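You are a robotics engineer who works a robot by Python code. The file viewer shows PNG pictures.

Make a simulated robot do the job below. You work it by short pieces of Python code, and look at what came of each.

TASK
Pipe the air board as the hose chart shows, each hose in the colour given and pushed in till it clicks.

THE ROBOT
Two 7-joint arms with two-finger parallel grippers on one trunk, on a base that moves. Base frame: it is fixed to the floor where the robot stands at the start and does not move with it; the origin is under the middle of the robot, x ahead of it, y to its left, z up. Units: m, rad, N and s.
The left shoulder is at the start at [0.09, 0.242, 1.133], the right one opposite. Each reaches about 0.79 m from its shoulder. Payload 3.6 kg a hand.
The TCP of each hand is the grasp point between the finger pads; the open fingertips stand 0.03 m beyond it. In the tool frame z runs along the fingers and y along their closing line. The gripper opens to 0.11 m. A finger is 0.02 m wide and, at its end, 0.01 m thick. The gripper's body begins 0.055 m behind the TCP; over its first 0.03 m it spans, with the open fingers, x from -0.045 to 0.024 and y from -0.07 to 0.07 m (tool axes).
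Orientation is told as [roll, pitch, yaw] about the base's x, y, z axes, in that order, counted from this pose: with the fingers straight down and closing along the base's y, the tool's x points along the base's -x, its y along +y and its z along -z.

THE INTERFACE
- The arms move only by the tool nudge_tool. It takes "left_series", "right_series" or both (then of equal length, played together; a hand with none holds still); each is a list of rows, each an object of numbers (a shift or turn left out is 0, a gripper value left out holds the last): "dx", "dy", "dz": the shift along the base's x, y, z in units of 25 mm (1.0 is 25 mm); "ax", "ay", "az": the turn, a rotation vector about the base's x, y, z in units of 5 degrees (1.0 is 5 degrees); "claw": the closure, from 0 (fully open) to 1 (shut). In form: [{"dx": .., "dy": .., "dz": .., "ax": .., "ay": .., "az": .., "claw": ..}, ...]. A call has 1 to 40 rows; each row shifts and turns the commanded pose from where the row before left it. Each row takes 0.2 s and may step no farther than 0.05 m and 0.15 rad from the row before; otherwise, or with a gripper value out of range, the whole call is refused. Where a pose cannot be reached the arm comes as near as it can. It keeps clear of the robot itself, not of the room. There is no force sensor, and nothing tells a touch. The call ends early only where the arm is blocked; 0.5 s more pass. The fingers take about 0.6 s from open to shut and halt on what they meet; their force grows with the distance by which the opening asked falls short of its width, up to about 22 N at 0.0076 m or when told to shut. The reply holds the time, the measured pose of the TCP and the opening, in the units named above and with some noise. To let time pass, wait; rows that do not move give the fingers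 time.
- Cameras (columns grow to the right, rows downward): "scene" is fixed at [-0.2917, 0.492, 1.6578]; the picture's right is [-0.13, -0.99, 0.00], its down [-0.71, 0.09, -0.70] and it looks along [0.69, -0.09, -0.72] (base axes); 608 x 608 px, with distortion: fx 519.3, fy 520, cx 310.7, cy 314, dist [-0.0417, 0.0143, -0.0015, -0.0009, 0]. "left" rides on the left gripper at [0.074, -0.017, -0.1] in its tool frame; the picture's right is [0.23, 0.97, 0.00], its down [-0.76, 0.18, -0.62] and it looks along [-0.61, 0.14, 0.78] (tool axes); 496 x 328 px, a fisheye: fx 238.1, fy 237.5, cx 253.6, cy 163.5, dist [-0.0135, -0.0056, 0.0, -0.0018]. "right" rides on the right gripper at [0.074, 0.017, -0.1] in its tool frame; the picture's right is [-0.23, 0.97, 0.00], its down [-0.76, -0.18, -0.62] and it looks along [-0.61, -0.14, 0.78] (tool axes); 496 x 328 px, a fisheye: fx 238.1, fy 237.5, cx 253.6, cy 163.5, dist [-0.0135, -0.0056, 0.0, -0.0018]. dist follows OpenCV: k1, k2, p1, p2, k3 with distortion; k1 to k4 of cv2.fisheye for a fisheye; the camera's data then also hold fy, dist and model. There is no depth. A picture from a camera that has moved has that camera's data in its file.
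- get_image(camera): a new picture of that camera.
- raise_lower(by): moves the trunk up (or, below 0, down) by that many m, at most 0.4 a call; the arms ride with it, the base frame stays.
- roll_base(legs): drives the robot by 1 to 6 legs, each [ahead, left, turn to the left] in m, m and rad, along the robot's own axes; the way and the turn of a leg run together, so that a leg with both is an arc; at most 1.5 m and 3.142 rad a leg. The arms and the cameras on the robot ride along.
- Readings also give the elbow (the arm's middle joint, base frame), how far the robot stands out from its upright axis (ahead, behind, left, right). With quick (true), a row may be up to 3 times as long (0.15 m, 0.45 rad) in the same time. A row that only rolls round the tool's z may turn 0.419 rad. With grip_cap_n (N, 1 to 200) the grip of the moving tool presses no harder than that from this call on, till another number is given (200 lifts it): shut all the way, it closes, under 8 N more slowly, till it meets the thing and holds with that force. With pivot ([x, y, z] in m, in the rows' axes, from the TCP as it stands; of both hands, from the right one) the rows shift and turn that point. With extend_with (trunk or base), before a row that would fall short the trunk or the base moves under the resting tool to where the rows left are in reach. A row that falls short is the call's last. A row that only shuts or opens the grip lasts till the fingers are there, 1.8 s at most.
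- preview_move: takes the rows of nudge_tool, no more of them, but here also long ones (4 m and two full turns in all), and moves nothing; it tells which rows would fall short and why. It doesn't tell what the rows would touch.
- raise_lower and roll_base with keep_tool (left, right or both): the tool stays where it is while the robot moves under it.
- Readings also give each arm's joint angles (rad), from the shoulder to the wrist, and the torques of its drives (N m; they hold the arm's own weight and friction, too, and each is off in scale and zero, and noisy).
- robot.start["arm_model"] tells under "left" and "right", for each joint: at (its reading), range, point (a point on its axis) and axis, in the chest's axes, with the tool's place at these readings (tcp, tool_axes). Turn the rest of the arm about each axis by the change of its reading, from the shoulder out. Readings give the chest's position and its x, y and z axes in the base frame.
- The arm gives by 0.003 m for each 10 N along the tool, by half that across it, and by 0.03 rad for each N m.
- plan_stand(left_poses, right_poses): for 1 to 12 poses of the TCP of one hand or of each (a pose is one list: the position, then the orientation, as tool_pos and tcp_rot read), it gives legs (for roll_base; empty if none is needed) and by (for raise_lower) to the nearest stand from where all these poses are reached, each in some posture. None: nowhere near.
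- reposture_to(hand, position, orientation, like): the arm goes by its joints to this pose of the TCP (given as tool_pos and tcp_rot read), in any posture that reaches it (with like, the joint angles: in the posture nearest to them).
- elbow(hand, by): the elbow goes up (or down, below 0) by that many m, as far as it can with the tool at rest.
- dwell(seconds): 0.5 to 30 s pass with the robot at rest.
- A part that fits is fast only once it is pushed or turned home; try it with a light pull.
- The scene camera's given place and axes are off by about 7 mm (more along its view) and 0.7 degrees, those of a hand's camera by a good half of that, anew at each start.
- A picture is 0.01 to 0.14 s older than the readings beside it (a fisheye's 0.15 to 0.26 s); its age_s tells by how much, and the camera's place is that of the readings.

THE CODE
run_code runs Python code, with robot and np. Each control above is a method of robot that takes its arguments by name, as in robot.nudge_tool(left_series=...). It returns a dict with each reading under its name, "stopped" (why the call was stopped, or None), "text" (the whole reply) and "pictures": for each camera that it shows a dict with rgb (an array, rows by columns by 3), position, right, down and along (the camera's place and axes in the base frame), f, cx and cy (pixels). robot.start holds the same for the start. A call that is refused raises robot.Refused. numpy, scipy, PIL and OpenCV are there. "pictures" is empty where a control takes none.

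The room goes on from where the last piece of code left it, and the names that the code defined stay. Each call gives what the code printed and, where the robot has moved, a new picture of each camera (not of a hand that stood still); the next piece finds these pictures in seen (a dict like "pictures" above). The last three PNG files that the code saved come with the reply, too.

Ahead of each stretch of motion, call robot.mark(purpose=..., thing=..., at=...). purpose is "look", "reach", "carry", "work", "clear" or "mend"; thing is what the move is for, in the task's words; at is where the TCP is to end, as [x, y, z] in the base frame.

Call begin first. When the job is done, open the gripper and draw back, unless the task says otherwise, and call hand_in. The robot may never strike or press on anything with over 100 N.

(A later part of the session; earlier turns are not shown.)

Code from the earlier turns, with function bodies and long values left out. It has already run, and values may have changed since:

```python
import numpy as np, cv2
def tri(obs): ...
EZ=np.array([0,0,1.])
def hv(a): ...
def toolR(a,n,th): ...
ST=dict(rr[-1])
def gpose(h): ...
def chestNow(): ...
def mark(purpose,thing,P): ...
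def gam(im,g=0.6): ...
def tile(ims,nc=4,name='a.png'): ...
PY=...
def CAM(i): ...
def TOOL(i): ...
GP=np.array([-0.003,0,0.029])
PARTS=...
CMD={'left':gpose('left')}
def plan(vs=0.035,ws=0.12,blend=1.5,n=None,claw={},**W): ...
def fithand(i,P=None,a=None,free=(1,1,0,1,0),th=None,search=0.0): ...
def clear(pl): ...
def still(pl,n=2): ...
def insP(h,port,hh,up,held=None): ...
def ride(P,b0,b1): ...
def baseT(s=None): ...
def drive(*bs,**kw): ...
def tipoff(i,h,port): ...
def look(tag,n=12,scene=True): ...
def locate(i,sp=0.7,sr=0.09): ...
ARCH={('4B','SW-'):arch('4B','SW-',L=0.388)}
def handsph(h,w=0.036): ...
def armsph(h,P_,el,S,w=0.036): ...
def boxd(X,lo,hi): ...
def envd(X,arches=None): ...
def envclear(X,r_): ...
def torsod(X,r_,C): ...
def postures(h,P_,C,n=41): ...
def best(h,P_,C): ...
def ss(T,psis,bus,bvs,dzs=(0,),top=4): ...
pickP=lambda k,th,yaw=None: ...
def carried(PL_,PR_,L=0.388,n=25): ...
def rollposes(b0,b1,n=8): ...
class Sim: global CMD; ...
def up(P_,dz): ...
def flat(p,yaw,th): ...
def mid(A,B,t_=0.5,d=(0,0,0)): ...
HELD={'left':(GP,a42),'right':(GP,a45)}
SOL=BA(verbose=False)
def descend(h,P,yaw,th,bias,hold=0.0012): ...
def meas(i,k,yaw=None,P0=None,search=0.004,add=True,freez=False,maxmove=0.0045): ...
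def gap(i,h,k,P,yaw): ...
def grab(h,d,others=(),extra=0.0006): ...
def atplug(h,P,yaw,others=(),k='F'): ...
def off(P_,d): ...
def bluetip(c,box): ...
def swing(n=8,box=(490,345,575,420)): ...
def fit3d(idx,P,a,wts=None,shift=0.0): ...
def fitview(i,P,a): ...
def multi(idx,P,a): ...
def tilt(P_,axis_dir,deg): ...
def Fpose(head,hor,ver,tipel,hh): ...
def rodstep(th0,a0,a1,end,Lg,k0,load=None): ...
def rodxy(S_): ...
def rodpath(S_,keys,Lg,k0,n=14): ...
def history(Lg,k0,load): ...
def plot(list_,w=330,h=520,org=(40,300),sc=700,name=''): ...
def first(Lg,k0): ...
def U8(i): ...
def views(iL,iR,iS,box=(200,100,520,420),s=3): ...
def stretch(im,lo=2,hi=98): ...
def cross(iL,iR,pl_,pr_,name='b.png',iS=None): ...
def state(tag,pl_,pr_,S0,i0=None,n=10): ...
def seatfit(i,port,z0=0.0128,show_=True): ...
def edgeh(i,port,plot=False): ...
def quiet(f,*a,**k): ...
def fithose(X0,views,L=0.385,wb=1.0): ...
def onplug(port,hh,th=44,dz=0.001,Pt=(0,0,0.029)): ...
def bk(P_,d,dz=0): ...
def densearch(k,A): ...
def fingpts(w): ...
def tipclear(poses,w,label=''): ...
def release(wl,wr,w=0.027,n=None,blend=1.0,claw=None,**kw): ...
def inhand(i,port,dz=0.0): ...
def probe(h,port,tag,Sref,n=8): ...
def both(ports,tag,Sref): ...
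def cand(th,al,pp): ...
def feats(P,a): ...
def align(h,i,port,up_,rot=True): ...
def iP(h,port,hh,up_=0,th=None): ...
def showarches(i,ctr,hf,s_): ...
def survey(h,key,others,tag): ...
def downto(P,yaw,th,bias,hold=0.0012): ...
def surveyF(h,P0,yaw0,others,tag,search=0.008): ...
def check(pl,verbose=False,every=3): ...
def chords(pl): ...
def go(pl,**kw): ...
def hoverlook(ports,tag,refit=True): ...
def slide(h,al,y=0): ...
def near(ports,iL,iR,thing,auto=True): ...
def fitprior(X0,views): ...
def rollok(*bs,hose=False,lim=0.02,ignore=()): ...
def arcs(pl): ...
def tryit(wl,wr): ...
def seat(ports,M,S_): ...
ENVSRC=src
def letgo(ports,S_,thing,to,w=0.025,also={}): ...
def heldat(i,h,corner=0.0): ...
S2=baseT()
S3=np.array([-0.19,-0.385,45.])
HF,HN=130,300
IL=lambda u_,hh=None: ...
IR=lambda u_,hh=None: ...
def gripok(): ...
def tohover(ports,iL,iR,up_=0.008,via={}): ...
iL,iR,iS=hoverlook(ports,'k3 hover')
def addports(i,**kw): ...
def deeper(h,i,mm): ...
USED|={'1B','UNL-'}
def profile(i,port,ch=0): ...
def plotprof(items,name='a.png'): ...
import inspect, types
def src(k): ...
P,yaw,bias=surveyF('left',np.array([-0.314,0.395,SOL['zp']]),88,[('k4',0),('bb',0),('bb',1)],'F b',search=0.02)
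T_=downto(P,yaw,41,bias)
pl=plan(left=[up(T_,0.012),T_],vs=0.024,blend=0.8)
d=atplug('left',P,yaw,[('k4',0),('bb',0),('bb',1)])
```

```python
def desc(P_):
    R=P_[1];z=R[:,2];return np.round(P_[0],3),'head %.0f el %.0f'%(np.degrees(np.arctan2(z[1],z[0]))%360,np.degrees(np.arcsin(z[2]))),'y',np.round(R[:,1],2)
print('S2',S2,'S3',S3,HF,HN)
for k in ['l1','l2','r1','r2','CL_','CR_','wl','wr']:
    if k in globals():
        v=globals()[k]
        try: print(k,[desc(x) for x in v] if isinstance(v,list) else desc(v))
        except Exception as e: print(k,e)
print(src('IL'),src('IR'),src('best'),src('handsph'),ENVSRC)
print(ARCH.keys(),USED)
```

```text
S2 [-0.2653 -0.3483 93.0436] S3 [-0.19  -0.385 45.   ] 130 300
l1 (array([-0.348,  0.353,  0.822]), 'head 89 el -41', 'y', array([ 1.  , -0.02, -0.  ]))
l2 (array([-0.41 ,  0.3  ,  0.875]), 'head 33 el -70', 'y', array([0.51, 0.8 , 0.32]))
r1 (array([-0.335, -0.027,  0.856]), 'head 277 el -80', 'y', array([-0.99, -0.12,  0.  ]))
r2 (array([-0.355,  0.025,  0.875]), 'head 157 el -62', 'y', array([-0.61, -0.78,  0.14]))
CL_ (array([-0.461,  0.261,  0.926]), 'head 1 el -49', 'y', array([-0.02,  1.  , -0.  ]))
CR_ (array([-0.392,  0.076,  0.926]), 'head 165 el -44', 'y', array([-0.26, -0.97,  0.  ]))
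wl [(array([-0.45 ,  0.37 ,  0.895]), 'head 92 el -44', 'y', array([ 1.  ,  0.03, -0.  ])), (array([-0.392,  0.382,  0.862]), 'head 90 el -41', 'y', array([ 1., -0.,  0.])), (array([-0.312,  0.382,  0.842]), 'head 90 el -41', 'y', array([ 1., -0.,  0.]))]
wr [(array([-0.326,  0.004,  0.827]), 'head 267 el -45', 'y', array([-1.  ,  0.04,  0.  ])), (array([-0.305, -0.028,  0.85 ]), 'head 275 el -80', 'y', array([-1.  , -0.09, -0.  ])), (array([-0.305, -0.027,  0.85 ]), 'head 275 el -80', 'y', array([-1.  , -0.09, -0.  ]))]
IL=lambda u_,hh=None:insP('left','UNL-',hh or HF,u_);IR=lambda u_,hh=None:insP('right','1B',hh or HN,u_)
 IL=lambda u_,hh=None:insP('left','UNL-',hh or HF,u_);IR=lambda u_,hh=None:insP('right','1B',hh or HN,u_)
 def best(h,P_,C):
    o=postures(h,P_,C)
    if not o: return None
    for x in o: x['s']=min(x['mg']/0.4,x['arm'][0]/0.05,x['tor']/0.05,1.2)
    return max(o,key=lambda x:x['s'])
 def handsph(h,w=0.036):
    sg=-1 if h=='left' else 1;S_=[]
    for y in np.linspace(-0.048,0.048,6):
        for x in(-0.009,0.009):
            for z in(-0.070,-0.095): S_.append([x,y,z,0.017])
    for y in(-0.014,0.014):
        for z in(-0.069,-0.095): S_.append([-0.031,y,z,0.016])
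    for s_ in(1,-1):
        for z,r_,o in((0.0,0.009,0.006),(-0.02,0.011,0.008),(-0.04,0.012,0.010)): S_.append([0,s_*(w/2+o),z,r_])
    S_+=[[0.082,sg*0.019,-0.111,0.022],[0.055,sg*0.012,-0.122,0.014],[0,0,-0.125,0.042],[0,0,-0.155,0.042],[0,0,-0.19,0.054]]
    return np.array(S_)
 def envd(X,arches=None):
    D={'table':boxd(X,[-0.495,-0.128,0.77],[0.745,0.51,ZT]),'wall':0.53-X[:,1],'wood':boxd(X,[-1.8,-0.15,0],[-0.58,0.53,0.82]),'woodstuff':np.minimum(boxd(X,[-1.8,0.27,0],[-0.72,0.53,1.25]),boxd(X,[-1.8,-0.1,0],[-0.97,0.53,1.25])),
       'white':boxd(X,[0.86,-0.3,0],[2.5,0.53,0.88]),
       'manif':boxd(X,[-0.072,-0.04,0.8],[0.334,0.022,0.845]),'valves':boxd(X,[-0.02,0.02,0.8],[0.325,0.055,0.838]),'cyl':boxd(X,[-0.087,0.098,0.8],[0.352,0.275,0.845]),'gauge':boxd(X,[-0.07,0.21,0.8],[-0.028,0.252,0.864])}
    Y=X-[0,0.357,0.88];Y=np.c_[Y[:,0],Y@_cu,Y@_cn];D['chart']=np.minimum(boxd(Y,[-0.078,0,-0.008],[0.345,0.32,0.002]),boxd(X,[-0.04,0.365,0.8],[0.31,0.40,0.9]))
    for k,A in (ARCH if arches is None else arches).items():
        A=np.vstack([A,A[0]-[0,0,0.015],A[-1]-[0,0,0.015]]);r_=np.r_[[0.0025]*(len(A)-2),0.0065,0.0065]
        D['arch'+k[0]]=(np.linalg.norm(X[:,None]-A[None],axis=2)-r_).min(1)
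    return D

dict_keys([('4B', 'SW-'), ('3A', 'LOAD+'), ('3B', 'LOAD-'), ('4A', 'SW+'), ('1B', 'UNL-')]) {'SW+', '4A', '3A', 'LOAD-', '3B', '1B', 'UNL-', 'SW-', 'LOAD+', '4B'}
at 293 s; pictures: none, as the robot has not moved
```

```python
for h in CMD:
    p,R=gpose(h);print(h,np.round((p-CMD[h][0])*1e3,1));CMD[h]=(p.copy(),R.copy())
ports={'left':'UNL+','right':'1A'}
IL=lambda u_,hh=None:insP('left',ports['left'],hh or HF,u_);IR=lambda u_,hh=None:insP('right',ports['right'],hh or HN,u_)
for HF,HN in((130,290),(130,280),(120,290),(140,290)):
    print(HF,HN);ss([('left',IL(-0.008)),('right',IR(-0.008)),('left',IL(0.06)),('right',IR(0.06))],[35,45,55],[-0.27,-0.235,-0.2],[-0.35,-0.385,-0.42],top=3)
    tipclear([IL(-0.008)],0.025,'L');tipclear([IR(-0.008)],0.025,'R')
```

```text
left [-0.9  3.6  7.4]
right [-1.6 -3.1 -1.4]
130 290
  1.08 (-0.27, -0.385, 35.0, 0.0) mg 0.51 d 0.54 el [-0.25  0.15  1.04] arm 0.083 chart hand 0.024 cyl tor 0.34 | mg 0.43 d 0.42 el [ 0.21 -0.37  1.1 ] arm 0.069 arch1B hand 0.007 arch1B tor 0.16 | mg 0.49 d 0.53 el [-0.25  0.16  1.06] arm 0.101 arch1B hand 0.040 arch1B tor 0.33 | mg 0.49 d 0.41 el [ 0.19 -0.36  1.21] arm 0.091 arch1B hand 0.015 arch1B tor 0.15
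  1.00 (-0.27, -0.42, 35.0, 0.0) mg 0.40 d 0.57 el [-0.23  0.11  1.05] arm 0.083 chart hand 0.024 cyl tor 0.35 | mg 0.40 d 0.45 el [ 0.18 -0.37  1.14] arm 0.069 arch1B hand 0.007 arch1B tor 0.17 | mg 0.51 d 0.56 el [-0.23  0.11  1.06] arm 0.101 arch1B hand 0.040 arch1B tor 0.34 | mg 0.40 d 0.44 el [ 0.18 -0.37  1.2 ] arm 0.091 arch1B hand 0.015 arch1B tor 0.16
  0.97 (-0.23, -0.42, 35.0, 0.0) mg 0.49 d 0.55 el [-0.23  0.12  1.04] arm 0.083 chart hand 0.024 cyl tor 0.35 | mg 0.39 d 0.45 el [ 0.21 -0.36  1.1 ] arm 0.069 arch1B hand 0.007 arch1B tor 0.15 | mg 0.52 d 0.54 el [-0.23  0.12  1.04] arm 0.101 arch1B hand 0.040 arch1B tor 0.34 | mg 0.39 d 0.43 el [ 0.21 -0.36  1.18] arm 0.091 arch1B hand 0.015 arch1B tor 0.14
L fingers: 1B 21@0, cyl 5@0
R fingers: 1B 12@0, manif 4@0, valves 18@0
130 280
  0.66 (-0.27, -0.42, 35.0, 0.0) mg 0.40 d 0.57 el [-0.23  0.11  1.05] arm 0.083 chart hand 0.024 cyl tor 0.35 | mg 0.26 d 0.44 el [ 0.19 -0.37  1.1 ] arm 0.078 arch1B hand 0.012 arch1B tor 0.15 | mg 0.51 d 0.56 el [-0.23  0.11  1.06] arm 0.101 arch1B hand 0.040 arch1B tor 0.34 | mg 0.42 d 0.43 el [ 0.19 -0.38  1.14] arm 0.099 arch1B hand 0.020 arch1B tor 0.14
  0.45 (-0.23, -0.42, 35.0, 0.0) mg 0.49 d 0.55 el [-0.23  0.12  1.04] arm 0.083 chart hand 0.024 cyl tor 0.35 | mg 0.18 d 0.44 el [ 0.21 -0.36  1.1 ] arm 0.078 arch1B hand 0.012 arch1B tor 0.13 | mg 0.52 d 0.54 el [-0.23  0.12  1.04] arm 0.101 arch1B hand 0.040 arch1B tor 0.34 | mg 0.35 d 0.42 el [ 0.2  -0.35  1.18] arm 0.099 arch1B hand 0.020 arch1B tor 0.11
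  0.45 (-0.2, -0.385, 55.0, 0.0) mg 0.29 d 0.58 el [-0.22  0.11  1.06] arm 0.083 chart hand 0.024 cyl tor 0.30 | mg 0.18 d 0.32 el [ 0.08 -0.38  0.83] arm 0.078 arch1B hand 0.012 arch1B tor 0.05 | mg 0.40 d 0.57 el [-0.23  0.11  1.07] arm 0.101 arch1B hand 0.040 arch1B tor 0.30 | mg 0.23 d 0.30 el [ 0.1  -0.32  0.85] arm 0.099 arch1B hand 0.020 arch1B tor 0.06
L fingers: 1B 21@0, cyl 5@0
R fingers: 1B 15@0, manif 4@0, valves 21@0
120 290
  1.07 (-0.27, -0.385, 35.0, 0.0) mg 0.43 d 0.57 el [-0.22  0.14  1.04] arm 0.069 chart hand 0.024 cyl tor 0.34 | mg 0.43 d 0.42 el [ 0.21 -0.37  1.1 ] arm 0.069 arch1B hand 0.007 arch1B tor 0.16 | mg 0.50 d 0.56 el [-0.21  0.14  1.04] arm 0.094 chart hand 0.036 arch1B tor 0.34 | mg 0.49 d 0.41 el [ 0.19 -0.36  1.21] arm 0.091 arch1B hand 0.015 arch1B tor 0.15
  0.93 (-0.23, -0.42, 35.0, 0.0) mg 0.37 d 0.57 el [-0.2   0.11  1.04] arm 0.069 chart hand 0.024 cyl tor 0.35 | mg 0.39 d 0.45 el [ 0.21 -0.36  1.1 ] arm 0.069 arch1B hand 0.007 arch1B tor 0.15 | mg 0.48 d 0.56 el [-0.18  0.1   1.03] arm 0.094 chart hand 0.036 arch1B tor 0.34 | mg 0.39 d 0.43 el [ 0.21 -0.36  1.18] arm 0.091 arch1B hand 0.015 arch1B tor 0.14
  0.80 (-0.2, -0.42, 35.0, 0.0) mg 0.49 d 0.55 el [-0.2   0.11  1.02] arm 0.069 chart hand 0.024 cyl tor 0.35 | mg 0.32 d 0.44 el [ 0.23 -0.35  1.1 ] arm 0.069 arch1B hand 0.007 arch1B tor 0.12 | mg 0.43 d 0.54 el [-0.19  0.11  1.02] arm 0.094 chart hand 0.036 arch1B tor 0.34 | mg 0.35 d 0.43 el [ 0.24 -0.35  1.14] arm 0.091 arch1B hand 0.015 arch1B tor 0.11
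L fingers: 1B 19@0, cyl 5@0
R fingers: 1B 12@0, manif 4@0, valves 18@0
140 290
  1.08 (-0.27, -0.385, 35.0, 0.0) mg 0.51 d 0.52 el [-0.28  0.16  1.07] arm 0.082 gauge hand 0.024 gauge tor 0.33 | mg 0.43 d 0.42 el [ 0.21 -0.37  1.1 ] arm 0.069 arch1B hand 0.007 arch1B tor 0.16 | mg 0.52 d 0.51 el [-0.28  0.17  1.08] arm 0.099 arch1B hand 0.044 arch1B tor 0.33 | mg 0.49 d 0.41 el [ 0.19 -0.36  1.21] arm 0.091 arch1B hand 0.015 arch1B tor 0.15
  1.01 (-0.27, -0.42, 35.0, 0.0) mg 0.49 d 0.55 el [-0.26  0.12  1.06] arm 0.082 gauge hand 0.024 gauge tor 0.34 | mg 0.40 d 0.45 el [ 0.18 -0.37  1.14] arm 0.069 arch1B hand 0.007 arch1B tor 0.17 | mg 0.50 d 0.54 el [-0.27  0.13  1.07] arm 0.099 arch1B hand 0.044 arch1B tor 0.34 | mg 0.40 d 0.44 el [ 0.18 -0.37  1.2 ] arm 0.091 arch1B hand 0.015 arch1B tor 0.16
  0.97 (-0.23, -0.42, 35.0, 0.0) mg 0.49 d 0.52 el [-0.26  0.13  1.06] arm 0.082 gauge hand 0.024 gauge tor 0.34 | mg 0.39 d 0.45 el [ 0.21 -0.36  1.1 ] arm 0.069 arch1B hand 0.007 arch1B tor 0.15 | mg 0.48 d 0.51 el [-0.27  0.14  1.08] arm 0.099 arch1B hand 0.044 arch1B tor 0.34 | mg 0.39 d 0.43 el [ 0.21 -0.36  1.18] arm 0.091 arch1B hand 0.015 arch1B tor 0.14
L fingers: 1B 24@0, cyl 5@0
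R fingers: 1B 12@0, manif 4@0, valves 18@0
at 293 s; pictures: none, as the robot has not moved
```

```python
HF,HN=130,285
res=ss([('left',IL(-0.008)),('right',IR(-0.008)),('left',IL(0.06)),('right',IR(0.06))],[25,30,35,40,45],[-0.31,-0.29,-0.27,-0.25],[-0.365,-0.385,-0.405],top=6)
```

```text
1.14 (-0.29, -0.385, 30.0, 0.0) mg 0.49 d 0.54 el [-0.25  0.16  1.05] arm 0.083 chart hand 0.024 cyl tor 0.34 | mg 0.46 d 0.44 el [ 0.17 -0.39  1.11] arm 0.074 arch1B hand 0.009 arch1B tor 0.16 | mg 0.48 d 0.53 el [-0.25  0.16  1.06] arm 0.101 arch1B hand 0.040 arch1B tor 0.34 | mg 0.46 d 0.42 el [ 0.17 -0.39  1.17] arm 0.095 arch1B hand 0.018 arch1B tor 0.15
  1.09 (-0.31, -0.385, 30.0, 0.0) mg 0.49 d 0.55 el [-0.25  0.15  1.05] arm 0.083 chart hand 0.024 cyl tor 0.34 | mg 0.44 d 0.45 el [ 0.15 -0.38  1.14] arm 0.074 arch1B hand 0.009 arch1B tor 0.17 | mg 0.50 d 0.54 el [-0.25  0.16  1.06] arm 0.101 arch1B hand 0.040 arch1B tor 0.34 | mg 0.44 d 0.43 el [ 0.15 -0.38  1.21] arm 0.095 arch1B hand 0.018 arch1B tor 0.16
  1.00 (-0.29, -0.405, 30.0, 0.0) mg 0.52 d 0.55 el [-0.24  0.13  1.04] arm 0.083 chart hand 0.024 cyl tor 0.35 | mg 0.40 d 0.46 el [ 0.16 -0.39  1.11] arm 0.074 arch1B hand 0.009 arch1B tor 0.17 | mg 0.51 d 0.54 el [-0.24  0.14  1.05] arm 0.101 arch1B hand 0.040 arch1B tor 0.35 | mg 0.40 d 0.44 el [ 0.16 -0.39  1.17] arm 0.095 arch1B hand 0.018 arch1B tor 0.16
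  1.00 (-0.29, -0.365, 25.0, 0.0) mg 0.50 d 0.51 el [-0.26  0.19  1.05] arm 0.083 chart hand 0.024 cyl tor 0.34 | mg 0.40 d 0.44 el [ 0.16 -0.39  1.1 ] arm 0.074 arch1B hand 0.009 arch1B tor 0.15 | mg 0.52 d 0.50 el [-0.26  0.19  1.06] arm 0.101 arch1B hand 0.040 arch1B tor 0.34 | mg 0.40 d 0.43 el [ 0.16 -0.39  1.18] arm 0.095 arch1B hand 0.018 arch1B tor 0.13
  0.99 (-0.31, -0.385, 35.0, 0.0) mg 0.39 d 0.57 el [-0.24  0.14  1.06] arm 0.083 chart hand 0.024 cyl tor 0.34 | mg 0.43 d 0.42 el [ 0.18 -0.38  1.11] arm 0.074 arch1B hand 0.009 arch1B tor 0.18 | mg 0.51 d 0.56 el [-0.24  0.14  1.06] arm 0.101 arch1B hand 0.040 arch1B tor 0.33 | mg 0.52 d 0.41 el [ 0.17 -0.38  1.2 ] arm 0.095 arch1B hand 0.018 arch1B tor 0.16
  0.98 (-0.29, -0.365, 30.0, 0.0) mg 0.53 d 0.52 el [-0.26  0.18  1.04] arm 0.083 chart hand 0.024 cyl tor 0.34 | mg 0.39 d 0.42 el [ 0.18 -0.38  1.1 ] arm 0.074 arch1B hand 0.009 arch1B tor 0.15 | mg 0.51 d 0.51 el [-0.26  0.18  1.06] arm 0.101 arch1B hand 0.040 arch1B tor 0.34 | mg 0.51 d 0.41 el [ 0.18 -0.38  1.17] arm 0.095 arch1B hand 0.018 arch1B tor 0.14
at 293 s; pictures: none, as the robot has not moved
```

```python
S2=baseT();S3=np.array([-0.293,-0.385,32.0]);print(S2)
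CL_=ride(IL(0.06),S3,S2);CR_=ride(IR(0.06),S3,S2);print(desc(CL_),desc(CR_),desc(CMD['left']),desc(CMD['right']))
l1=off(CMD['left'],[0,-0.002,0.02]);r1=off(CMD['right'],[0,0,0.006])
l2=(np.array([-0.435,0.31,0.875]),mid(CMD['left'],CL_,0.62)[1]);r2=(np.array([-0.36,0.045,0.878]),mid(CMD['right'],CR_,0.65)[1])
wl=[l1,l2,CL_];wr=[r1,r2,CR_];print(desc(l2),desc(r2))
pl=tryit(wl,wr)
```

```text
[-0.2577 -0.3453 90.0865]
(array([-0.502,  0.281,  0.926]), 'head 8 el -50', 'y', array([-0.14,  0.99,  0.  ])) (array([-0.437,  0.106,  0.926]), 'head 163 el -43', 'y', array([-0.29, -0.96,  0.  ])) (array([-0.318,  0.373,  0.805]), 'head 91 el -40', 'y', array([ 1.  ,  0.01, -0.  ])) (array([-0.307, -0.03 ,  0.849]), 'head 278 el -82', 'y', array([-1.  , -0.09, -0.01]))
(array([-0.435,  0.31 ,  0.875]), 'head 41 el -69', 'y', array([0.43, 0.84, 0.34])) (array([-0.36 ,  0.045,  0.878]), 'head 154 el -61', 'y', array([-0.64, -0.76,  0.13]))
    left rows 21 bad [] mg 0.53 d 0.538 |J6| 1.33 q [ 1.18  0.55 -0.43  1.13  2.13 -2.12 -0.41] el [-0.65 -0.02  1.  ]
    right rows 21 bad [] mg 0.38 d 0.415 |J6| 0.55 q [ 1.97  0.1  -1.96  1.82 -2.24  0.55 -2.43] el [-0.02  0.05  1.18]
arms | lhand 51 woodstuff@20, larm 21 woodstuff@20, rtor 44 @2, hose 12 table@0, slack 171 @0
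7/44:367(-5) 5/45:359(-14) 5/47:349(-23) 8/49:339(-30) 13/52:329(-36) 18/54:319(-41) 23/56:310(-45) 28/59:301(-49) 33/61:292(-51) 38/63:284(-53) 43/66:276(-54) 48/68:268(-54) 54/70:261(-53) 59/73:252(-53) 64/75:242(-54) 70/78:232(-55) 75/81:221(-56) 80/84:211(-57) 84/87:200(-57) 88/89:192(-57) 90/90:188(-58)
   every row is in reach
at 293 s; pictures: scene
```

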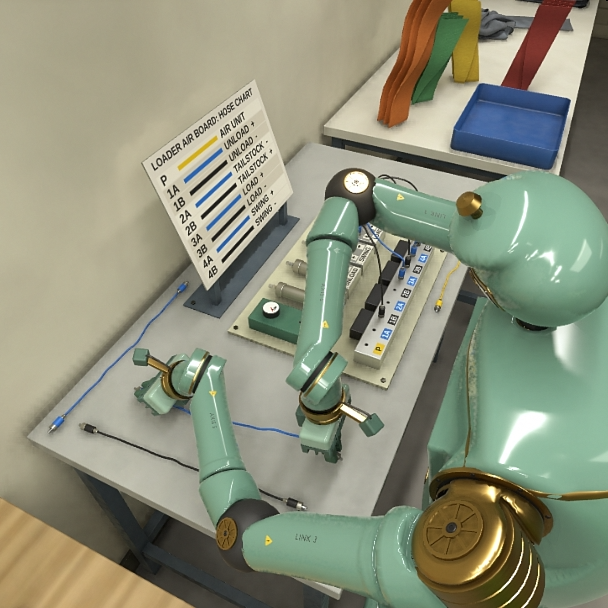

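```python
dd=-0.03*hv(53)
CL_=ride(off(IL(0.06),dd),S3,S2);CR_=ride(off(IR(0.06),dd*0.7),S3,S2)
l2=(np.array([-0.425,0.295,0.875]),mid(CMD['left'],CL_,0.62)[1]);r2=(np.array([-0.36,0.035,0.878]),mid(CMD['right'],CR_,0.65)[1])
wl=[l1,l2,CL_];wr=[r1,r2,CR_]
pl=tryit(wl,wr)
s=Sim();s.hose=True;s.arms(left=wl,right=wr);s.roll(S3)
```

```text
left rows 21 bad [] mg 0.53 d 0.529 |J6| 1.33 q [ 1.09  0.61 -0.43  1.33  2.16 -2.08 -0.32] el [-0.67 -0.04  0.99]
    right rows 21 bad [] mg 0.38 d 0.395 |J6| 0.59 q [ 1.97  0.12 -1.96  1.91 -2.35  0.59 -2.32] el [-0.01  0.05  1.19]
arms | larm 40 woodstuff@20, rtor 42 @2, hose 12 table@0, slack 171 @0
7/44:367(-5) 5/45:359(-14) 5/47:348(-24) 9/49:338(-31) 13/52:327(-38) 18/54:317(-43) 23/57:307(-48) 28/59:297(-52) 33/61:288(-55) 38/64:279(-57) 44/66:270(-59) 49/68:262(-60) 54/70:253(-60) 60/73:244(-61) 65/75:234(-62) 70/78:223(-64) 75/81:212(-65) 80/84:202(-66) 84/87:191(-66) 88/89:183(-66) 90/90:179(-67)
   every row is in reach
    left rows 21 bad [] mg 0.53 d 0.529 |J6| 1.33 q [ 1.09  0.61 -0.43  1.33  2.16 -2.08 -0.32] el [-0.67 -0.04  0.99]
    right rows 21 bad [] mg 0.38 d 0.395 |J6| 0.59 q [ 1.97  0.12 -1.96  1.91 -2.35  0.59 -2.32] el [-0.01  0.05  1.19]
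arms | larm 40 woodstuff@20, rtor 42 @2, hose 12 table@0, slack 171 @0
roll | lhand 44 arch1B@7, rhand 40 arch1B@7, hose 31 arch1B@7, slack 202 @0
at 293 s; pictures: scene
```

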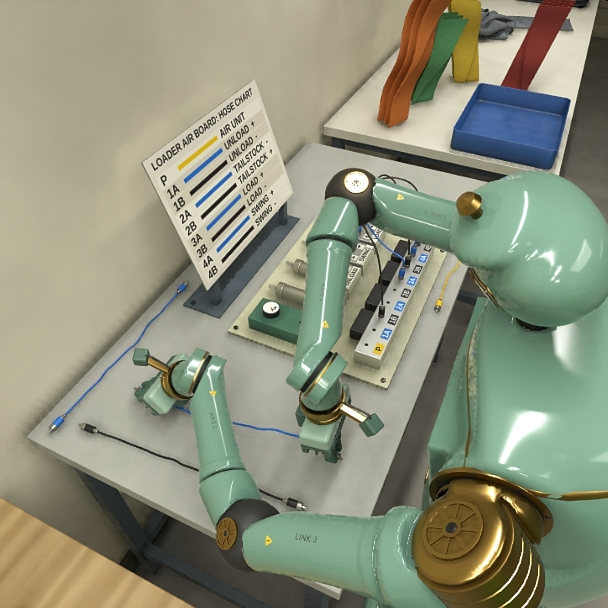

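```python
mark('carry','blue hose to 1A and UNLOAD +',IL(0.008))
go(pl);gripok();rollok(S3,hose=True);drive(S3);gripok()
iL,iR,iS=look('b arrive')
for h,i in(('left',iL),('right',iR)):
    addports(i);locate(i);print(h,np.round(tipoff(i,h,ports[h])*1e3,1))
print(baseT())
```

```text
left err mm [-1.2 -0.5  0.4] deg [-0.29 -0.13 -0.27] w 0.0129
right err mm [-1.6  2.1  0.4] deg [ 0.24  0.23 -0.53] w 0.0026
w [0.0129, 0.0026]
Traceback (most recent call last):
  File "code205", line 2, in <module>
    go(pl);gripok();rollok(S3,hose=True);drive(S3);gripok()
           ~~~~~~^^
  File "code183", line 4, in gripok
    if min(w)<0.0118: raise RuntimeError('grip lost')
                      ^^^^^^^^^^^^^^^^^^^^^^^^^^^^^^^
RuntimeError: grip lost
at 298 s; pictures: scene, right, left
```

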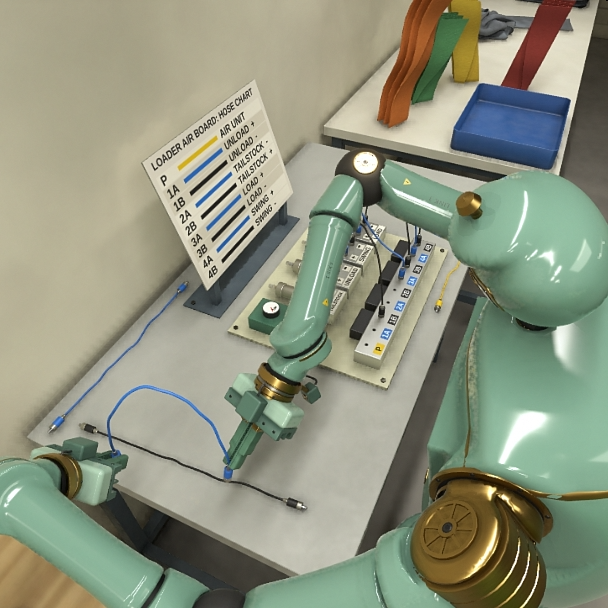

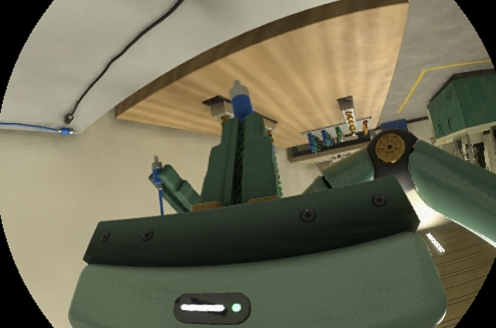

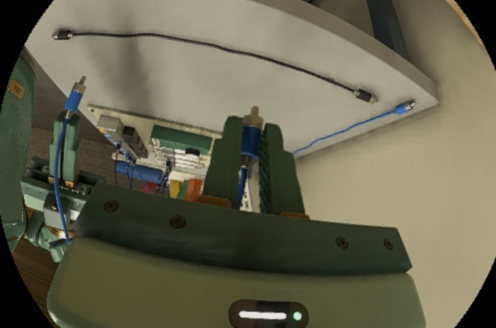

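```python
iL,iR,iS=look('b slipped',n=12)
print(ST['left_grip_width'],ST['right_grip_width'])
def crop(i,box,s):
    im=U8(i)[box[1]:box[3],box[0]:box[2]];return cv2.resize(im,None,fx=s,fy=s,interpolation=cv2.INTER_CUBIC)
a=crop(iR,(190,65,300,215),5);b=crop(iL,(25,60,135,210),5);c=crop(iS,(195,390,305,500),6)
tile([gam(a,0.7),gam(b,0.7),c],3,'a.png')
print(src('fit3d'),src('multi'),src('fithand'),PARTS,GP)
```

```text
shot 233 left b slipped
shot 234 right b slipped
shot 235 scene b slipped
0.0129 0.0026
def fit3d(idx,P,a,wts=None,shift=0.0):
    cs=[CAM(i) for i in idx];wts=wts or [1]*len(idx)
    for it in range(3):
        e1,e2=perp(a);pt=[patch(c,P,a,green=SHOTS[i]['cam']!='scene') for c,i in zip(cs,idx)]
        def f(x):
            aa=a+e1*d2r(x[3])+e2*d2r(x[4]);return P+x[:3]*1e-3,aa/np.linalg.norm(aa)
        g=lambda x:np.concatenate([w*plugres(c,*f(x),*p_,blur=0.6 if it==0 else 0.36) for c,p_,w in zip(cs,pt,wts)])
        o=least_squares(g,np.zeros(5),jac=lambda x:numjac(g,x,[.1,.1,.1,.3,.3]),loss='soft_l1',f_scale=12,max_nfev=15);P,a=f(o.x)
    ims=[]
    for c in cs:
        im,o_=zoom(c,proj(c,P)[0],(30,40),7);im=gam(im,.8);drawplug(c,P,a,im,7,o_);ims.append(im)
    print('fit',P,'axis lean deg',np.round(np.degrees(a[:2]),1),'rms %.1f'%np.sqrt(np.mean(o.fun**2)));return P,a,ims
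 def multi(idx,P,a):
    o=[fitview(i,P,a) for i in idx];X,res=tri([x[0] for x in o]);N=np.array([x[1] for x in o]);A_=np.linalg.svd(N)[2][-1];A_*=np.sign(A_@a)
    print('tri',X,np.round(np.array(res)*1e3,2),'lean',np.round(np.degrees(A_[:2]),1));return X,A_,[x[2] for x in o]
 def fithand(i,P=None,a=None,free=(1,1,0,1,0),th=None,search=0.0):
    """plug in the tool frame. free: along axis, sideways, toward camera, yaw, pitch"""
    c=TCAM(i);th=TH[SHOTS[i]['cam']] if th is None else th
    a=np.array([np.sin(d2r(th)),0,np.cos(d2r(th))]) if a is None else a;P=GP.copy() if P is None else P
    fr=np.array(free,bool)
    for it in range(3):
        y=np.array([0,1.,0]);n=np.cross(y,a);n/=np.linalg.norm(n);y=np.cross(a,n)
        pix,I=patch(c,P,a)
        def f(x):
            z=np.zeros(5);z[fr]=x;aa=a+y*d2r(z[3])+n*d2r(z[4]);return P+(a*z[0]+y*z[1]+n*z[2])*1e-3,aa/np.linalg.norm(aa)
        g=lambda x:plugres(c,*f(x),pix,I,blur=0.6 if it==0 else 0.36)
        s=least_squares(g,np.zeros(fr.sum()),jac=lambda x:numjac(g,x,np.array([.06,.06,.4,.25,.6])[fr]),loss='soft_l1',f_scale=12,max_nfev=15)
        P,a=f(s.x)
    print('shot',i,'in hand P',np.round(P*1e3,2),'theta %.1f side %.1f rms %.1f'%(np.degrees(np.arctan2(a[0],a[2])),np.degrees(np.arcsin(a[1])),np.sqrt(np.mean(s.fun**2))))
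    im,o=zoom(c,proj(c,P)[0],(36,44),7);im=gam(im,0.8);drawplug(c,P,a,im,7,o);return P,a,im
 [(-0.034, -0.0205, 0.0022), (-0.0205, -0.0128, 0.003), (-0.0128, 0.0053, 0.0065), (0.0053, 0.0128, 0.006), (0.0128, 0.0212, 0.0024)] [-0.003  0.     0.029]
at 298 s; pictures: a.png
```

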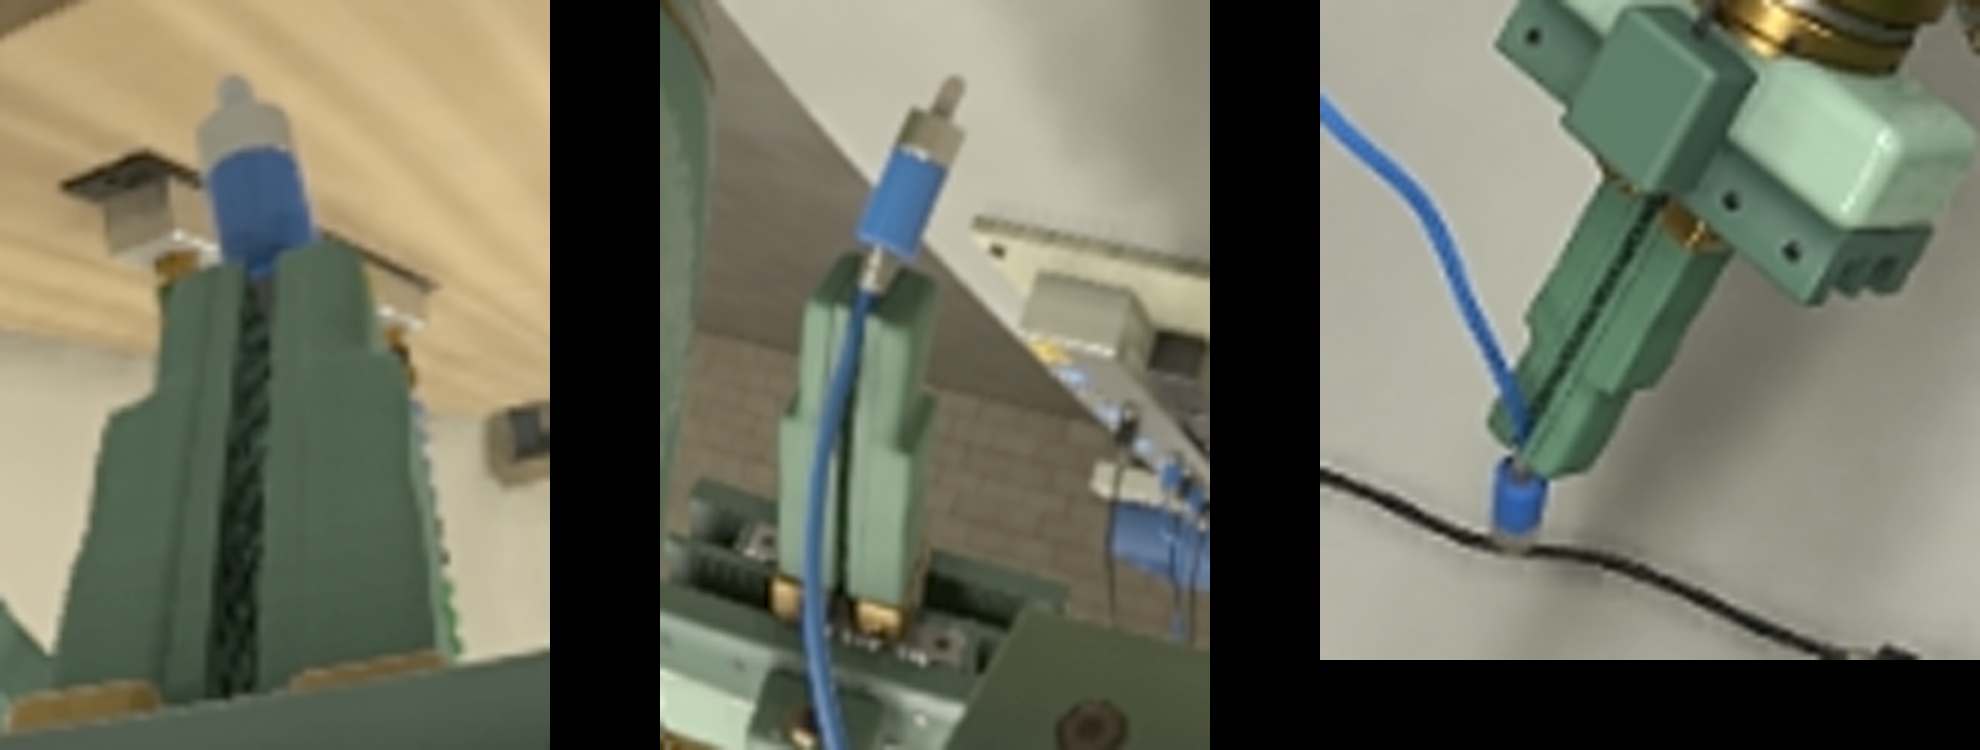

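```python
for i in(iL,iR,iS):
    addports(i);locate(i)
# tip and rear of the body, from both hand cameras
def px(box,s,x,y,ox=0): return (box[0]+(x-ox+0.5)/s-0.5,box[1]+(y+0.5)/s-0.5)
cl,cr=CAM(iL),CAM(iR)
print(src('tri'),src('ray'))
tipL=px((25,60),5,955,76,660);tipR=px((190,65),5,233,80)
rearL=px((25,60),5,886,245,660);rearR=px((190,65),5,268,240)
Xt,e1=tri([(cl,*tipL),(cr,*tipR)]);Xr,e2=tri([(cl,*rearL),(cr,*rearR)])
print(Xt,e1,Xr,e2,np.linalg.norm(Xt-Xr))
a0=(Xt-Xr)/np.linalg.norm(Xt-Xr);Pn,an,ims=fit3d([iL,iR],Xt-a0*0.0212,a0);tile(ims,2)
p,R=TOOL(iR);Pt_=R.T@(Pn-p);at_=R.T@an;print('in tool',np.round(Pt_*1e3,1),np.round(at_,3),'theta',np.degrees(np.arctan2(at_[0],at_[2])),'side',np.degrees(np.arcsin(at_[1])),'ferrule end',np.round((Pt_-at_*0.0205)*1e3,1))
P_,a_,im=fithand(iL,*HELD['left'],free=(1,0,0,0,0))
```

```text
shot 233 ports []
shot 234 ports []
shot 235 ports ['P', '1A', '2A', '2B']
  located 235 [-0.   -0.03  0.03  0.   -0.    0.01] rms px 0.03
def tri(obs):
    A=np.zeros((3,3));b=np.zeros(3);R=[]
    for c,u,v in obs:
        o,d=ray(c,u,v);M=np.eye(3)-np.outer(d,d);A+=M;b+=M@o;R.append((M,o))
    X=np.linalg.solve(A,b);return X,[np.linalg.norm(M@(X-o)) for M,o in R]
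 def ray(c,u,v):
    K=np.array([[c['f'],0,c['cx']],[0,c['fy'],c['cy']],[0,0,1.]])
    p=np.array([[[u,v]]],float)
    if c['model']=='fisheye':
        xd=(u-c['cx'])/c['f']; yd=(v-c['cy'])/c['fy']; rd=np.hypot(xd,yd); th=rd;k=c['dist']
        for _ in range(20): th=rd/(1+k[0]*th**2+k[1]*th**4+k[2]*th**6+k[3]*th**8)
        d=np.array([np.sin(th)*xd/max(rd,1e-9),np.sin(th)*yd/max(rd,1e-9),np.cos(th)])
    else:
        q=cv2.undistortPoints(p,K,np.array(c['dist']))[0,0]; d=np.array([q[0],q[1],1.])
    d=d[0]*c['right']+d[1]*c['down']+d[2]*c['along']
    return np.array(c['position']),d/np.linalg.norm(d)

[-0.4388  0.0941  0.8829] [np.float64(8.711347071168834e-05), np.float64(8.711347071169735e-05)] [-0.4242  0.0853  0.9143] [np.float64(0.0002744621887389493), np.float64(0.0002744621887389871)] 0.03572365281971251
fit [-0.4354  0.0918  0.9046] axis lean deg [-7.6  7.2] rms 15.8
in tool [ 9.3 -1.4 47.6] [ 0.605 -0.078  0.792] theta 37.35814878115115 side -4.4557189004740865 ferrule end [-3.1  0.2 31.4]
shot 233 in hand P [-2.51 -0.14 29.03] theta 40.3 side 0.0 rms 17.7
at 298 s; pictures: a.png
```

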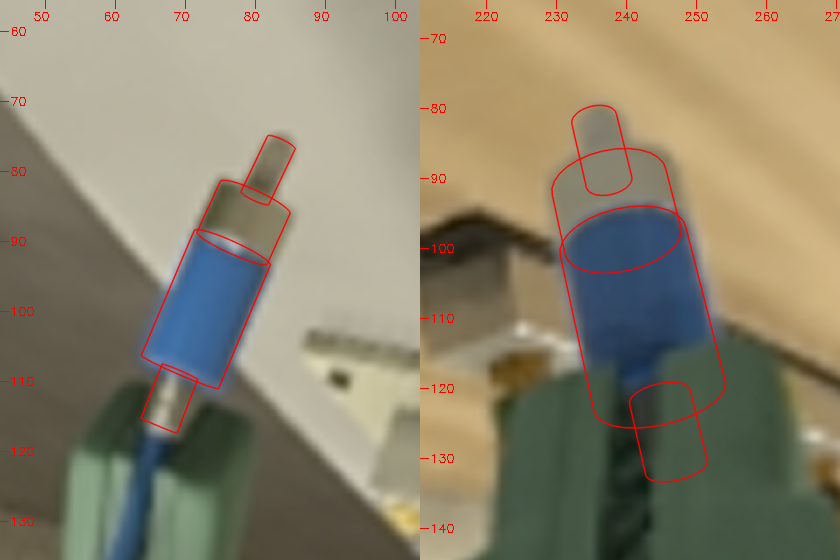

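```python
HELD['right']=(Pt_.copy(),at_.copy());HELD['left']=(P_,a_)
C=chestNow()
for yaw in(95,105,115,125):
  for N in((-0.30,-0.01),(-0.26,0.0),(-0.22,0.0),(-0.22,0.03),(-0.26,0.03)):
    Np=np.r_[N,0.807];PNr=flat(Np,yaw+180,44);PFl=flat(np.r_[(Np+hv(yaw)*0.396)[:2],0.85],yaw,76)
    x=best('right',PNr,C);y=best('left',PFl,C)
    f_=lambda x:'None' if x is None else 'mg %.2f d %.2f arm %.3f %s hand %.3f %s tor %.2f'%(x['mg'],x['d'],*x['arm'],*x['hand'],x['tor'])
    print(yaw,N,'R',f_(x),'| L',f_(y))
```

```text
95 (-0.3, -0.01) R mg 0.33 d 0.53 arm 0.074 table hand 0.159 cyl tor 0.18 | L None
95 (-0.26, 0.0) R mg 0.30 d 0.51 arm 0.064 arch1B hand 0.119 cyl tor 0.19 | L None
95 (-0.22, 0.0) R mg 0.29 d 0.49 arm 0.036 arch1B hand 0.080 cyl tor 0.19 | L None
95 (-0.22, 0.03) R mg 0.15 d 0.52 arm 0.046 arch1B hand 0.078 cyl tor 0.21 | L None
95 (-0.26, 0.03) R mg 0.15 d 0.54 arm 0.074 table hand 0.117 cyl tor 0.21 | L None
105 (-0.3, -0.01) R mg 0.13 d 0.54 arm 0.074 table hand 0.172 cyl tor 0.17 | L mg 0.09 d 0.60 arm 0.149 wall hand 0.093 wall tor 0.27
105 (-0.26, 0.0) R mg 0.11 d 0.52 arm 0.074 table hand 0.132 cyl tor 0.18 | L None
105 (-0.22, 0.0) R mg 0.12 d 0.50 arm 0.074 table hand 0.093 cyl tor 0.18 | L None
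105 (-0.22, 0.03) R None | L None
105 (-0.26, 0.03) R None | L None
115 (-0.3, -0.01) R None | L mg 0.43 d 0.57 arm 0.158 table hand 0.101 wood tor 0.29
115 (-0.26, 0.0) R None | L mg 0.25 d 0.58 arm 0.158 table hand 0.113 wall tor 0.28
115 (-0.22, 0.0) R None | L mg 0.16 d 0.59 arm 0.158 table hand 0.113 wall tor 0.27
115 (-0.22, 0.03) R mg 0.12 d 0.53 arm 0.045 arch1B hand 0.106 cyl tor 0.20 | L None
115 (-0.26, 0.03) R mg 0.12 d 0.55 arm 0.074 table hand 0.144 cyl tor 0.20 | L None
125 (-0.3, -0.01) R None | L mg 0.52 d 0.53 arm 0.150 woodstuff hand 0.060 wood tor 0.30
125 (-0.26, 0.0) R mg 0.18 d 0.53 arm 0.074 table hand 0.158 cyl tor 0.17 | L mg 0.52 d 0.55 arm 0.158 table hand 0.087 wood tor 0.29
125 (-0.22, 0.0) R mg 0.14 d 0.51 arm 0.053 arch1B hand 0.120 cyl tor 0.17 | L mg 0.52 d 0.55 arm 0.158 table hand 0.121 wood tor 0.28
125 (-0.22, 0.03) R mg 0.19 d 0.53 arm 0.074 table hand 0.119 cyl tor 0.20 | L mg 0.28 d 0.58 arm 0.158 table hand 0.121 wood tor 0.28
125 (-0.26, 0.03) R None | L mg 0.33 d 0.58 arm 0.158 table hand 0.087 wood tor 0.29
at 298 s; pictures: none, as the robot has not moved
```

```python
for yaw in(92,98,104):
  for N in((-0.30,-0.05),(-0.27,-0.05),(-0.30,-0.07),(-0.27,-0.07)):
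    Np=np.r_[N,0.807];PNr=flat(Np,yaw+180,44);x=best('right',PNr,C);o=[]
    for thl in(68,76):
        PFl=flat(np.r_[(Np+hv(yaw+5)*0.396)[:2],0.85],yaw+10,thl);o.append(best('left',PFl,C))
    f_=lambda x:'None' if x is None else 'mg %.2f d %.2f arm %.3f tor %.2f'%(x['mg'],x['d'],x['arm'][0],x['tor'])
    print(yaw,N,'R',f_(x),'| L',f_(o[0]),'|',f_(o[1]))
import dis
print([m for m in dir(Sim) if not m.startswith('__')])
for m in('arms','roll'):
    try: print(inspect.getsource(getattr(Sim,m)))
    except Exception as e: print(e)
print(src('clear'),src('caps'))
```

```text
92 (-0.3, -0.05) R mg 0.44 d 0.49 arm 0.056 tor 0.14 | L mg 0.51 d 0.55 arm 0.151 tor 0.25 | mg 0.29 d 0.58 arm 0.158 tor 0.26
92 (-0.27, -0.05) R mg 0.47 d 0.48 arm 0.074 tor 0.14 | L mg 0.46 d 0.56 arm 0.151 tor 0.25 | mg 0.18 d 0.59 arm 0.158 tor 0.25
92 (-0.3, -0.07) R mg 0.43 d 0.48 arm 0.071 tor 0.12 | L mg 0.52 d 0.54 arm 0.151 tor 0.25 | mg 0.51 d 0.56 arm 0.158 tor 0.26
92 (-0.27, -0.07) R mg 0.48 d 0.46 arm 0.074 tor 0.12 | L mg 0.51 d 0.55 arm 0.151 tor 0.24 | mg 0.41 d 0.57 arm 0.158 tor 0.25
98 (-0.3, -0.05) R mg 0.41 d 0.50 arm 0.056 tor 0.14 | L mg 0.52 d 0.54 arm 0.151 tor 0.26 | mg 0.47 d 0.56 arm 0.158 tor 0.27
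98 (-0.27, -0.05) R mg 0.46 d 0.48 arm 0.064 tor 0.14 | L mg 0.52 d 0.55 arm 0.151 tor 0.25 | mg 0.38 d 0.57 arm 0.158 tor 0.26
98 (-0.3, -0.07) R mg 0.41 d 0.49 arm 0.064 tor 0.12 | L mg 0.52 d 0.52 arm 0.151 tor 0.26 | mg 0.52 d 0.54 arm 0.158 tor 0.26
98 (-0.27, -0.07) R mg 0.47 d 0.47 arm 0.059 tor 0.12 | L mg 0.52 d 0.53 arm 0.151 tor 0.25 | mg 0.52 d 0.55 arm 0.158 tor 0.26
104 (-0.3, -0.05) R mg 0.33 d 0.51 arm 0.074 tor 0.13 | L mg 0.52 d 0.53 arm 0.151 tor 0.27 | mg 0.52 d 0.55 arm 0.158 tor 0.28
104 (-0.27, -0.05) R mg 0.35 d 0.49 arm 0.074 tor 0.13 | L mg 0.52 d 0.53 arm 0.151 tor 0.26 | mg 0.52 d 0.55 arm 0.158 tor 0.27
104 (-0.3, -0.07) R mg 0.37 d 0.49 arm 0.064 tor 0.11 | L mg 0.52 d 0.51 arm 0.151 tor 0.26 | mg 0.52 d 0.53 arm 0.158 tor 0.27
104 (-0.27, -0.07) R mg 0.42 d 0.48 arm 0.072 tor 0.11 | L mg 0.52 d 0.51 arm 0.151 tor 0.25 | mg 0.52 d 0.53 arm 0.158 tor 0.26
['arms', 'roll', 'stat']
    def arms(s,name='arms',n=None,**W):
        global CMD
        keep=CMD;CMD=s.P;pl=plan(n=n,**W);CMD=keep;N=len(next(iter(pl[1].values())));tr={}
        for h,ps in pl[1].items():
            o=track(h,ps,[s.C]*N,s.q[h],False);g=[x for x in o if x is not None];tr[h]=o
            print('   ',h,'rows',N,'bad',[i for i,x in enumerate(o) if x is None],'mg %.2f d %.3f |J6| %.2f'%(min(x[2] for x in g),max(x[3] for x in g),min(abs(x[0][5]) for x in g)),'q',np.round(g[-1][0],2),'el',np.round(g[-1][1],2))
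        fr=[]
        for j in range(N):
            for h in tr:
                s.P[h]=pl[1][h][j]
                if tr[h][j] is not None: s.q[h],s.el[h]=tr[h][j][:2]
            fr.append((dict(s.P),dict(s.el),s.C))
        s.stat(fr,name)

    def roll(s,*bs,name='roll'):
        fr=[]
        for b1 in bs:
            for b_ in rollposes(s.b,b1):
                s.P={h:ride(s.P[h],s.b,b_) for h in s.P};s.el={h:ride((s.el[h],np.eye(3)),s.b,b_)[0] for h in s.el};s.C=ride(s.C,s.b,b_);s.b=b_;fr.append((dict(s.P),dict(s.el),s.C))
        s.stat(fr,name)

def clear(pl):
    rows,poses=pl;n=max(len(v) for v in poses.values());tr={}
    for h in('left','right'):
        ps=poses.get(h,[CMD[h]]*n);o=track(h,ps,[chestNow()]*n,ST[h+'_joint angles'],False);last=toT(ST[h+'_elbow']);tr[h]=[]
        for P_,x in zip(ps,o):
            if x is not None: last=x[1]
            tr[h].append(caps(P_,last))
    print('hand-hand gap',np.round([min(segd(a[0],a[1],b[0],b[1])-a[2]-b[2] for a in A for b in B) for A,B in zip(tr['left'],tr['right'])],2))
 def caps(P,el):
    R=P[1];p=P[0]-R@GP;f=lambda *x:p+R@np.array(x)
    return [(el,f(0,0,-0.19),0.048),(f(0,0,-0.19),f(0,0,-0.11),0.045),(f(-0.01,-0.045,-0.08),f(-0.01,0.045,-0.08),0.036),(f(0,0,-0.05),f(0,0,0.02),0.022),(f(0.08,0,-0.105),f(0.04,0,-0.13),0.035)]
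at 298 s; pictures: none, as the robot has not moved
```

```python
Np=np.array([-0.28,-0.05,0.8108]);Rn=toolR(hv(276),EZ,44);SD=(Np-Rn@(HELD['right'][0]-GP),Rn)
FL=flat(np.r_[(Np+hv(101)*0.397)[:2],0.85],105,74);print(desc(SD),desc(FL))
l2=(np.array([-0.435,0.29,0.89]),mid(CMD['left'],FL,0.55)[1])
r2=(np.array([-0.335,0.015,0.885]),mid(CMD['right'],SD,0.55)[1]);r3=off(SD,[-0.001,0.003,0.02])
wl=[l2,FL];wr=[r2,r3,SD];pl=tryit(wl,wr);clear(pl);tipclear(pl[1]['right'],0.003,'R')
print([round(float((p+R@(HELD['right'][0]+HELD['right'][1]*0.0212-GP))[2]),3) for p,R in pl[1]['right']])
```

```text
(array([-0.284, -0.028,  0.815]), 'head 276 el -44', 'y', array([-0.99, -0.1 ,  0.  ])) (array([-0.356,  0.34 ,  0.85 ]), 'head 105 el -74', 'y', array([0.97, 0.26, 0.  ]))
    left rows 19 bad [] mg 0.34 d 0.569 |J6| 1.97 q [ 1.31 -0.02 -0.73  0.87  1.1  -1.97 -1.7 ] el [-0.48  0.03  1.02]
    right rows 19 bad [] mg 0.34 d 0.502 |J6| 0.56 q [ 1.76 -0.06 -2.13  1.37 -1.16  1.65 -2.65] el [-0.06  0.05  1.12]
arms | larm 43 woodstuff@0, L-R 32 @17, hose 11 table@18, slack 194 @3
96/90:182(-55) 93/86:191(-55) 90/81:203(-55) 87/76:214(-54) 83/70:226(-54) 80/65:237(-54) 76/59:249(-53) 72/54:260(-52) 69/48:272(-50) 65/43:282(-48) 62/37:292(-47) 58/32:301(-45) 55/26:311(-43) 52/21:320(-40) 49/15:330(-35) 46/10:340(-30) 43/5:350(-24) 42/1:359(-18) 42/1:363(-13)
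   every row is in reach
hand-hand gap [0.14 0.15 0.16 0.15 0.14 0.14 0.13 0.12 0.11 0.1  0.1  0.09 0.08 0.07 0.06 0.04 0.03 0.03 0.04]
R fingers: table 10@18
[0.881, 0.877, 0.873, 0.869, 0.865, 0.861, 0.859, 0.856, 0.854, 0.852, 0.848, 0.845, 0.842, 0.839, 0.836, 0.833, 0.829, 0.817, 0.808]
at 298 s; pictures: scene
```

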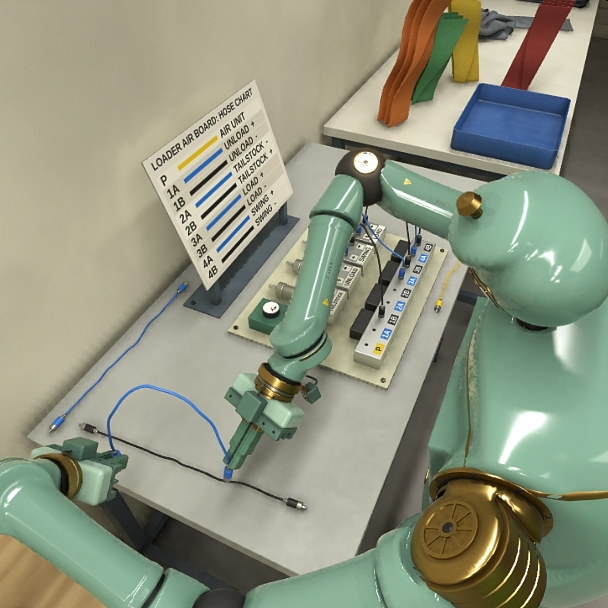

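```python
FL=flat(np.r_[(Np+hv(102.5)*0.398)[:2],0.85],106,76)
l2=(np.array([-0.44,0.29,0.89]),mid(CMD['left'],FL,0.55)[1])
wl=[l2,FL];pl=tryit(wl,wr);check(pl)
mark('mend','blue hose, near plug that slipped in the right hand',SD)
go(still(pl,1))
iL,iR,iS=look('b laid',n=10)
addports(iR);meas(iR,('k4',1));locate(iR)
P_r,a_r,im=fithand(iR,*HELD['right'],free=(1,1,0,1,0));p,R=TOOL(iR);print('plug',p+R@P_r,R@a_r,'corner',(p+R@[-0.01,0,0.03]));tile([im],1)
```

```text
left rows 19 bad [] mg 0.34 d 0.571 |J6| 2.01 q [ 1.32 -0.02 -0.68  0.85  1.11 -2.01 -1.71] el [-0.48  0.03  1.02]
    right rows 19 bad [] mg 0.34 d 0.502 |J6| 0.56 q [ 1.76 -0.06 -2.13  1.37 -1.16  1.65 -2.65] el [-0.06  0.05  1.12]
arms | larm 43 woodstuff@0, L-R 42 @17, hose 10 table@18, slack 179 @18
96/90:182(-55) 93/86:192(-54) 90/81:203(-54) 87/76:215(-53) 84/70:227(-53) 80/65:238(-52) 77/59:250(-51) 73/54:262(-49) 70/48:273(-47) 66/43:284(-45) 63/37:294(-44) 60/31:303(-42) 57/26:313(-40) 53/20:322(-37) 50/15:332(-33) 47/10:342(-28) 45/5:352(-21) 44/2:360(-15) 44/2:365(-10)
   every row is in reach
left rows 19 bad [] min margin 0.34 max d 0.571 end q [ 1.32 -0.02 -0.68  0.85  1.11 -2.01 -1.71] elbow [-0.48  0.03  1.02]
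right rows 19 bad [] min margin 0.34 max d 0.502 end q [ 1.76 -0.06 -2.13  1.37 -1.16  1.65 -2.65] elbow [-0.06  0.05  1.12]
left err mm [-2.2 -0.3  0.4] deg [ 0.08  0.08 -0.07] w 0.0129
right err mm [-1.   1.3 -0.2] deg [ 0.17 -0.1  -0.08] w 0.0026
shot 236 left b laid
shot 237 right b laid
shot 238 scene b laid
shot 237 ports ['P']
237 ('k4', 1) [-0.3993 -0.0021  0.8067] yaw 273.7 rms 15.6 moved [-0.3 -0.4  0. ] 
  located 237 [ 0.06  0.98  0.34 -0.03  0.02  0.01] rms px 0.03
shot 237 in hand P [ 9.26 -0.84 47.59] theta 37.4 side -3.2 rms 15.3
plug [-0.2817 -0.047   0.8093] [ 0.1592 -0.9803 -0.1166] corner [-0.2853 -0.0211  0.8077]
at 302 s; pictures: scene, right, left, a.png
```

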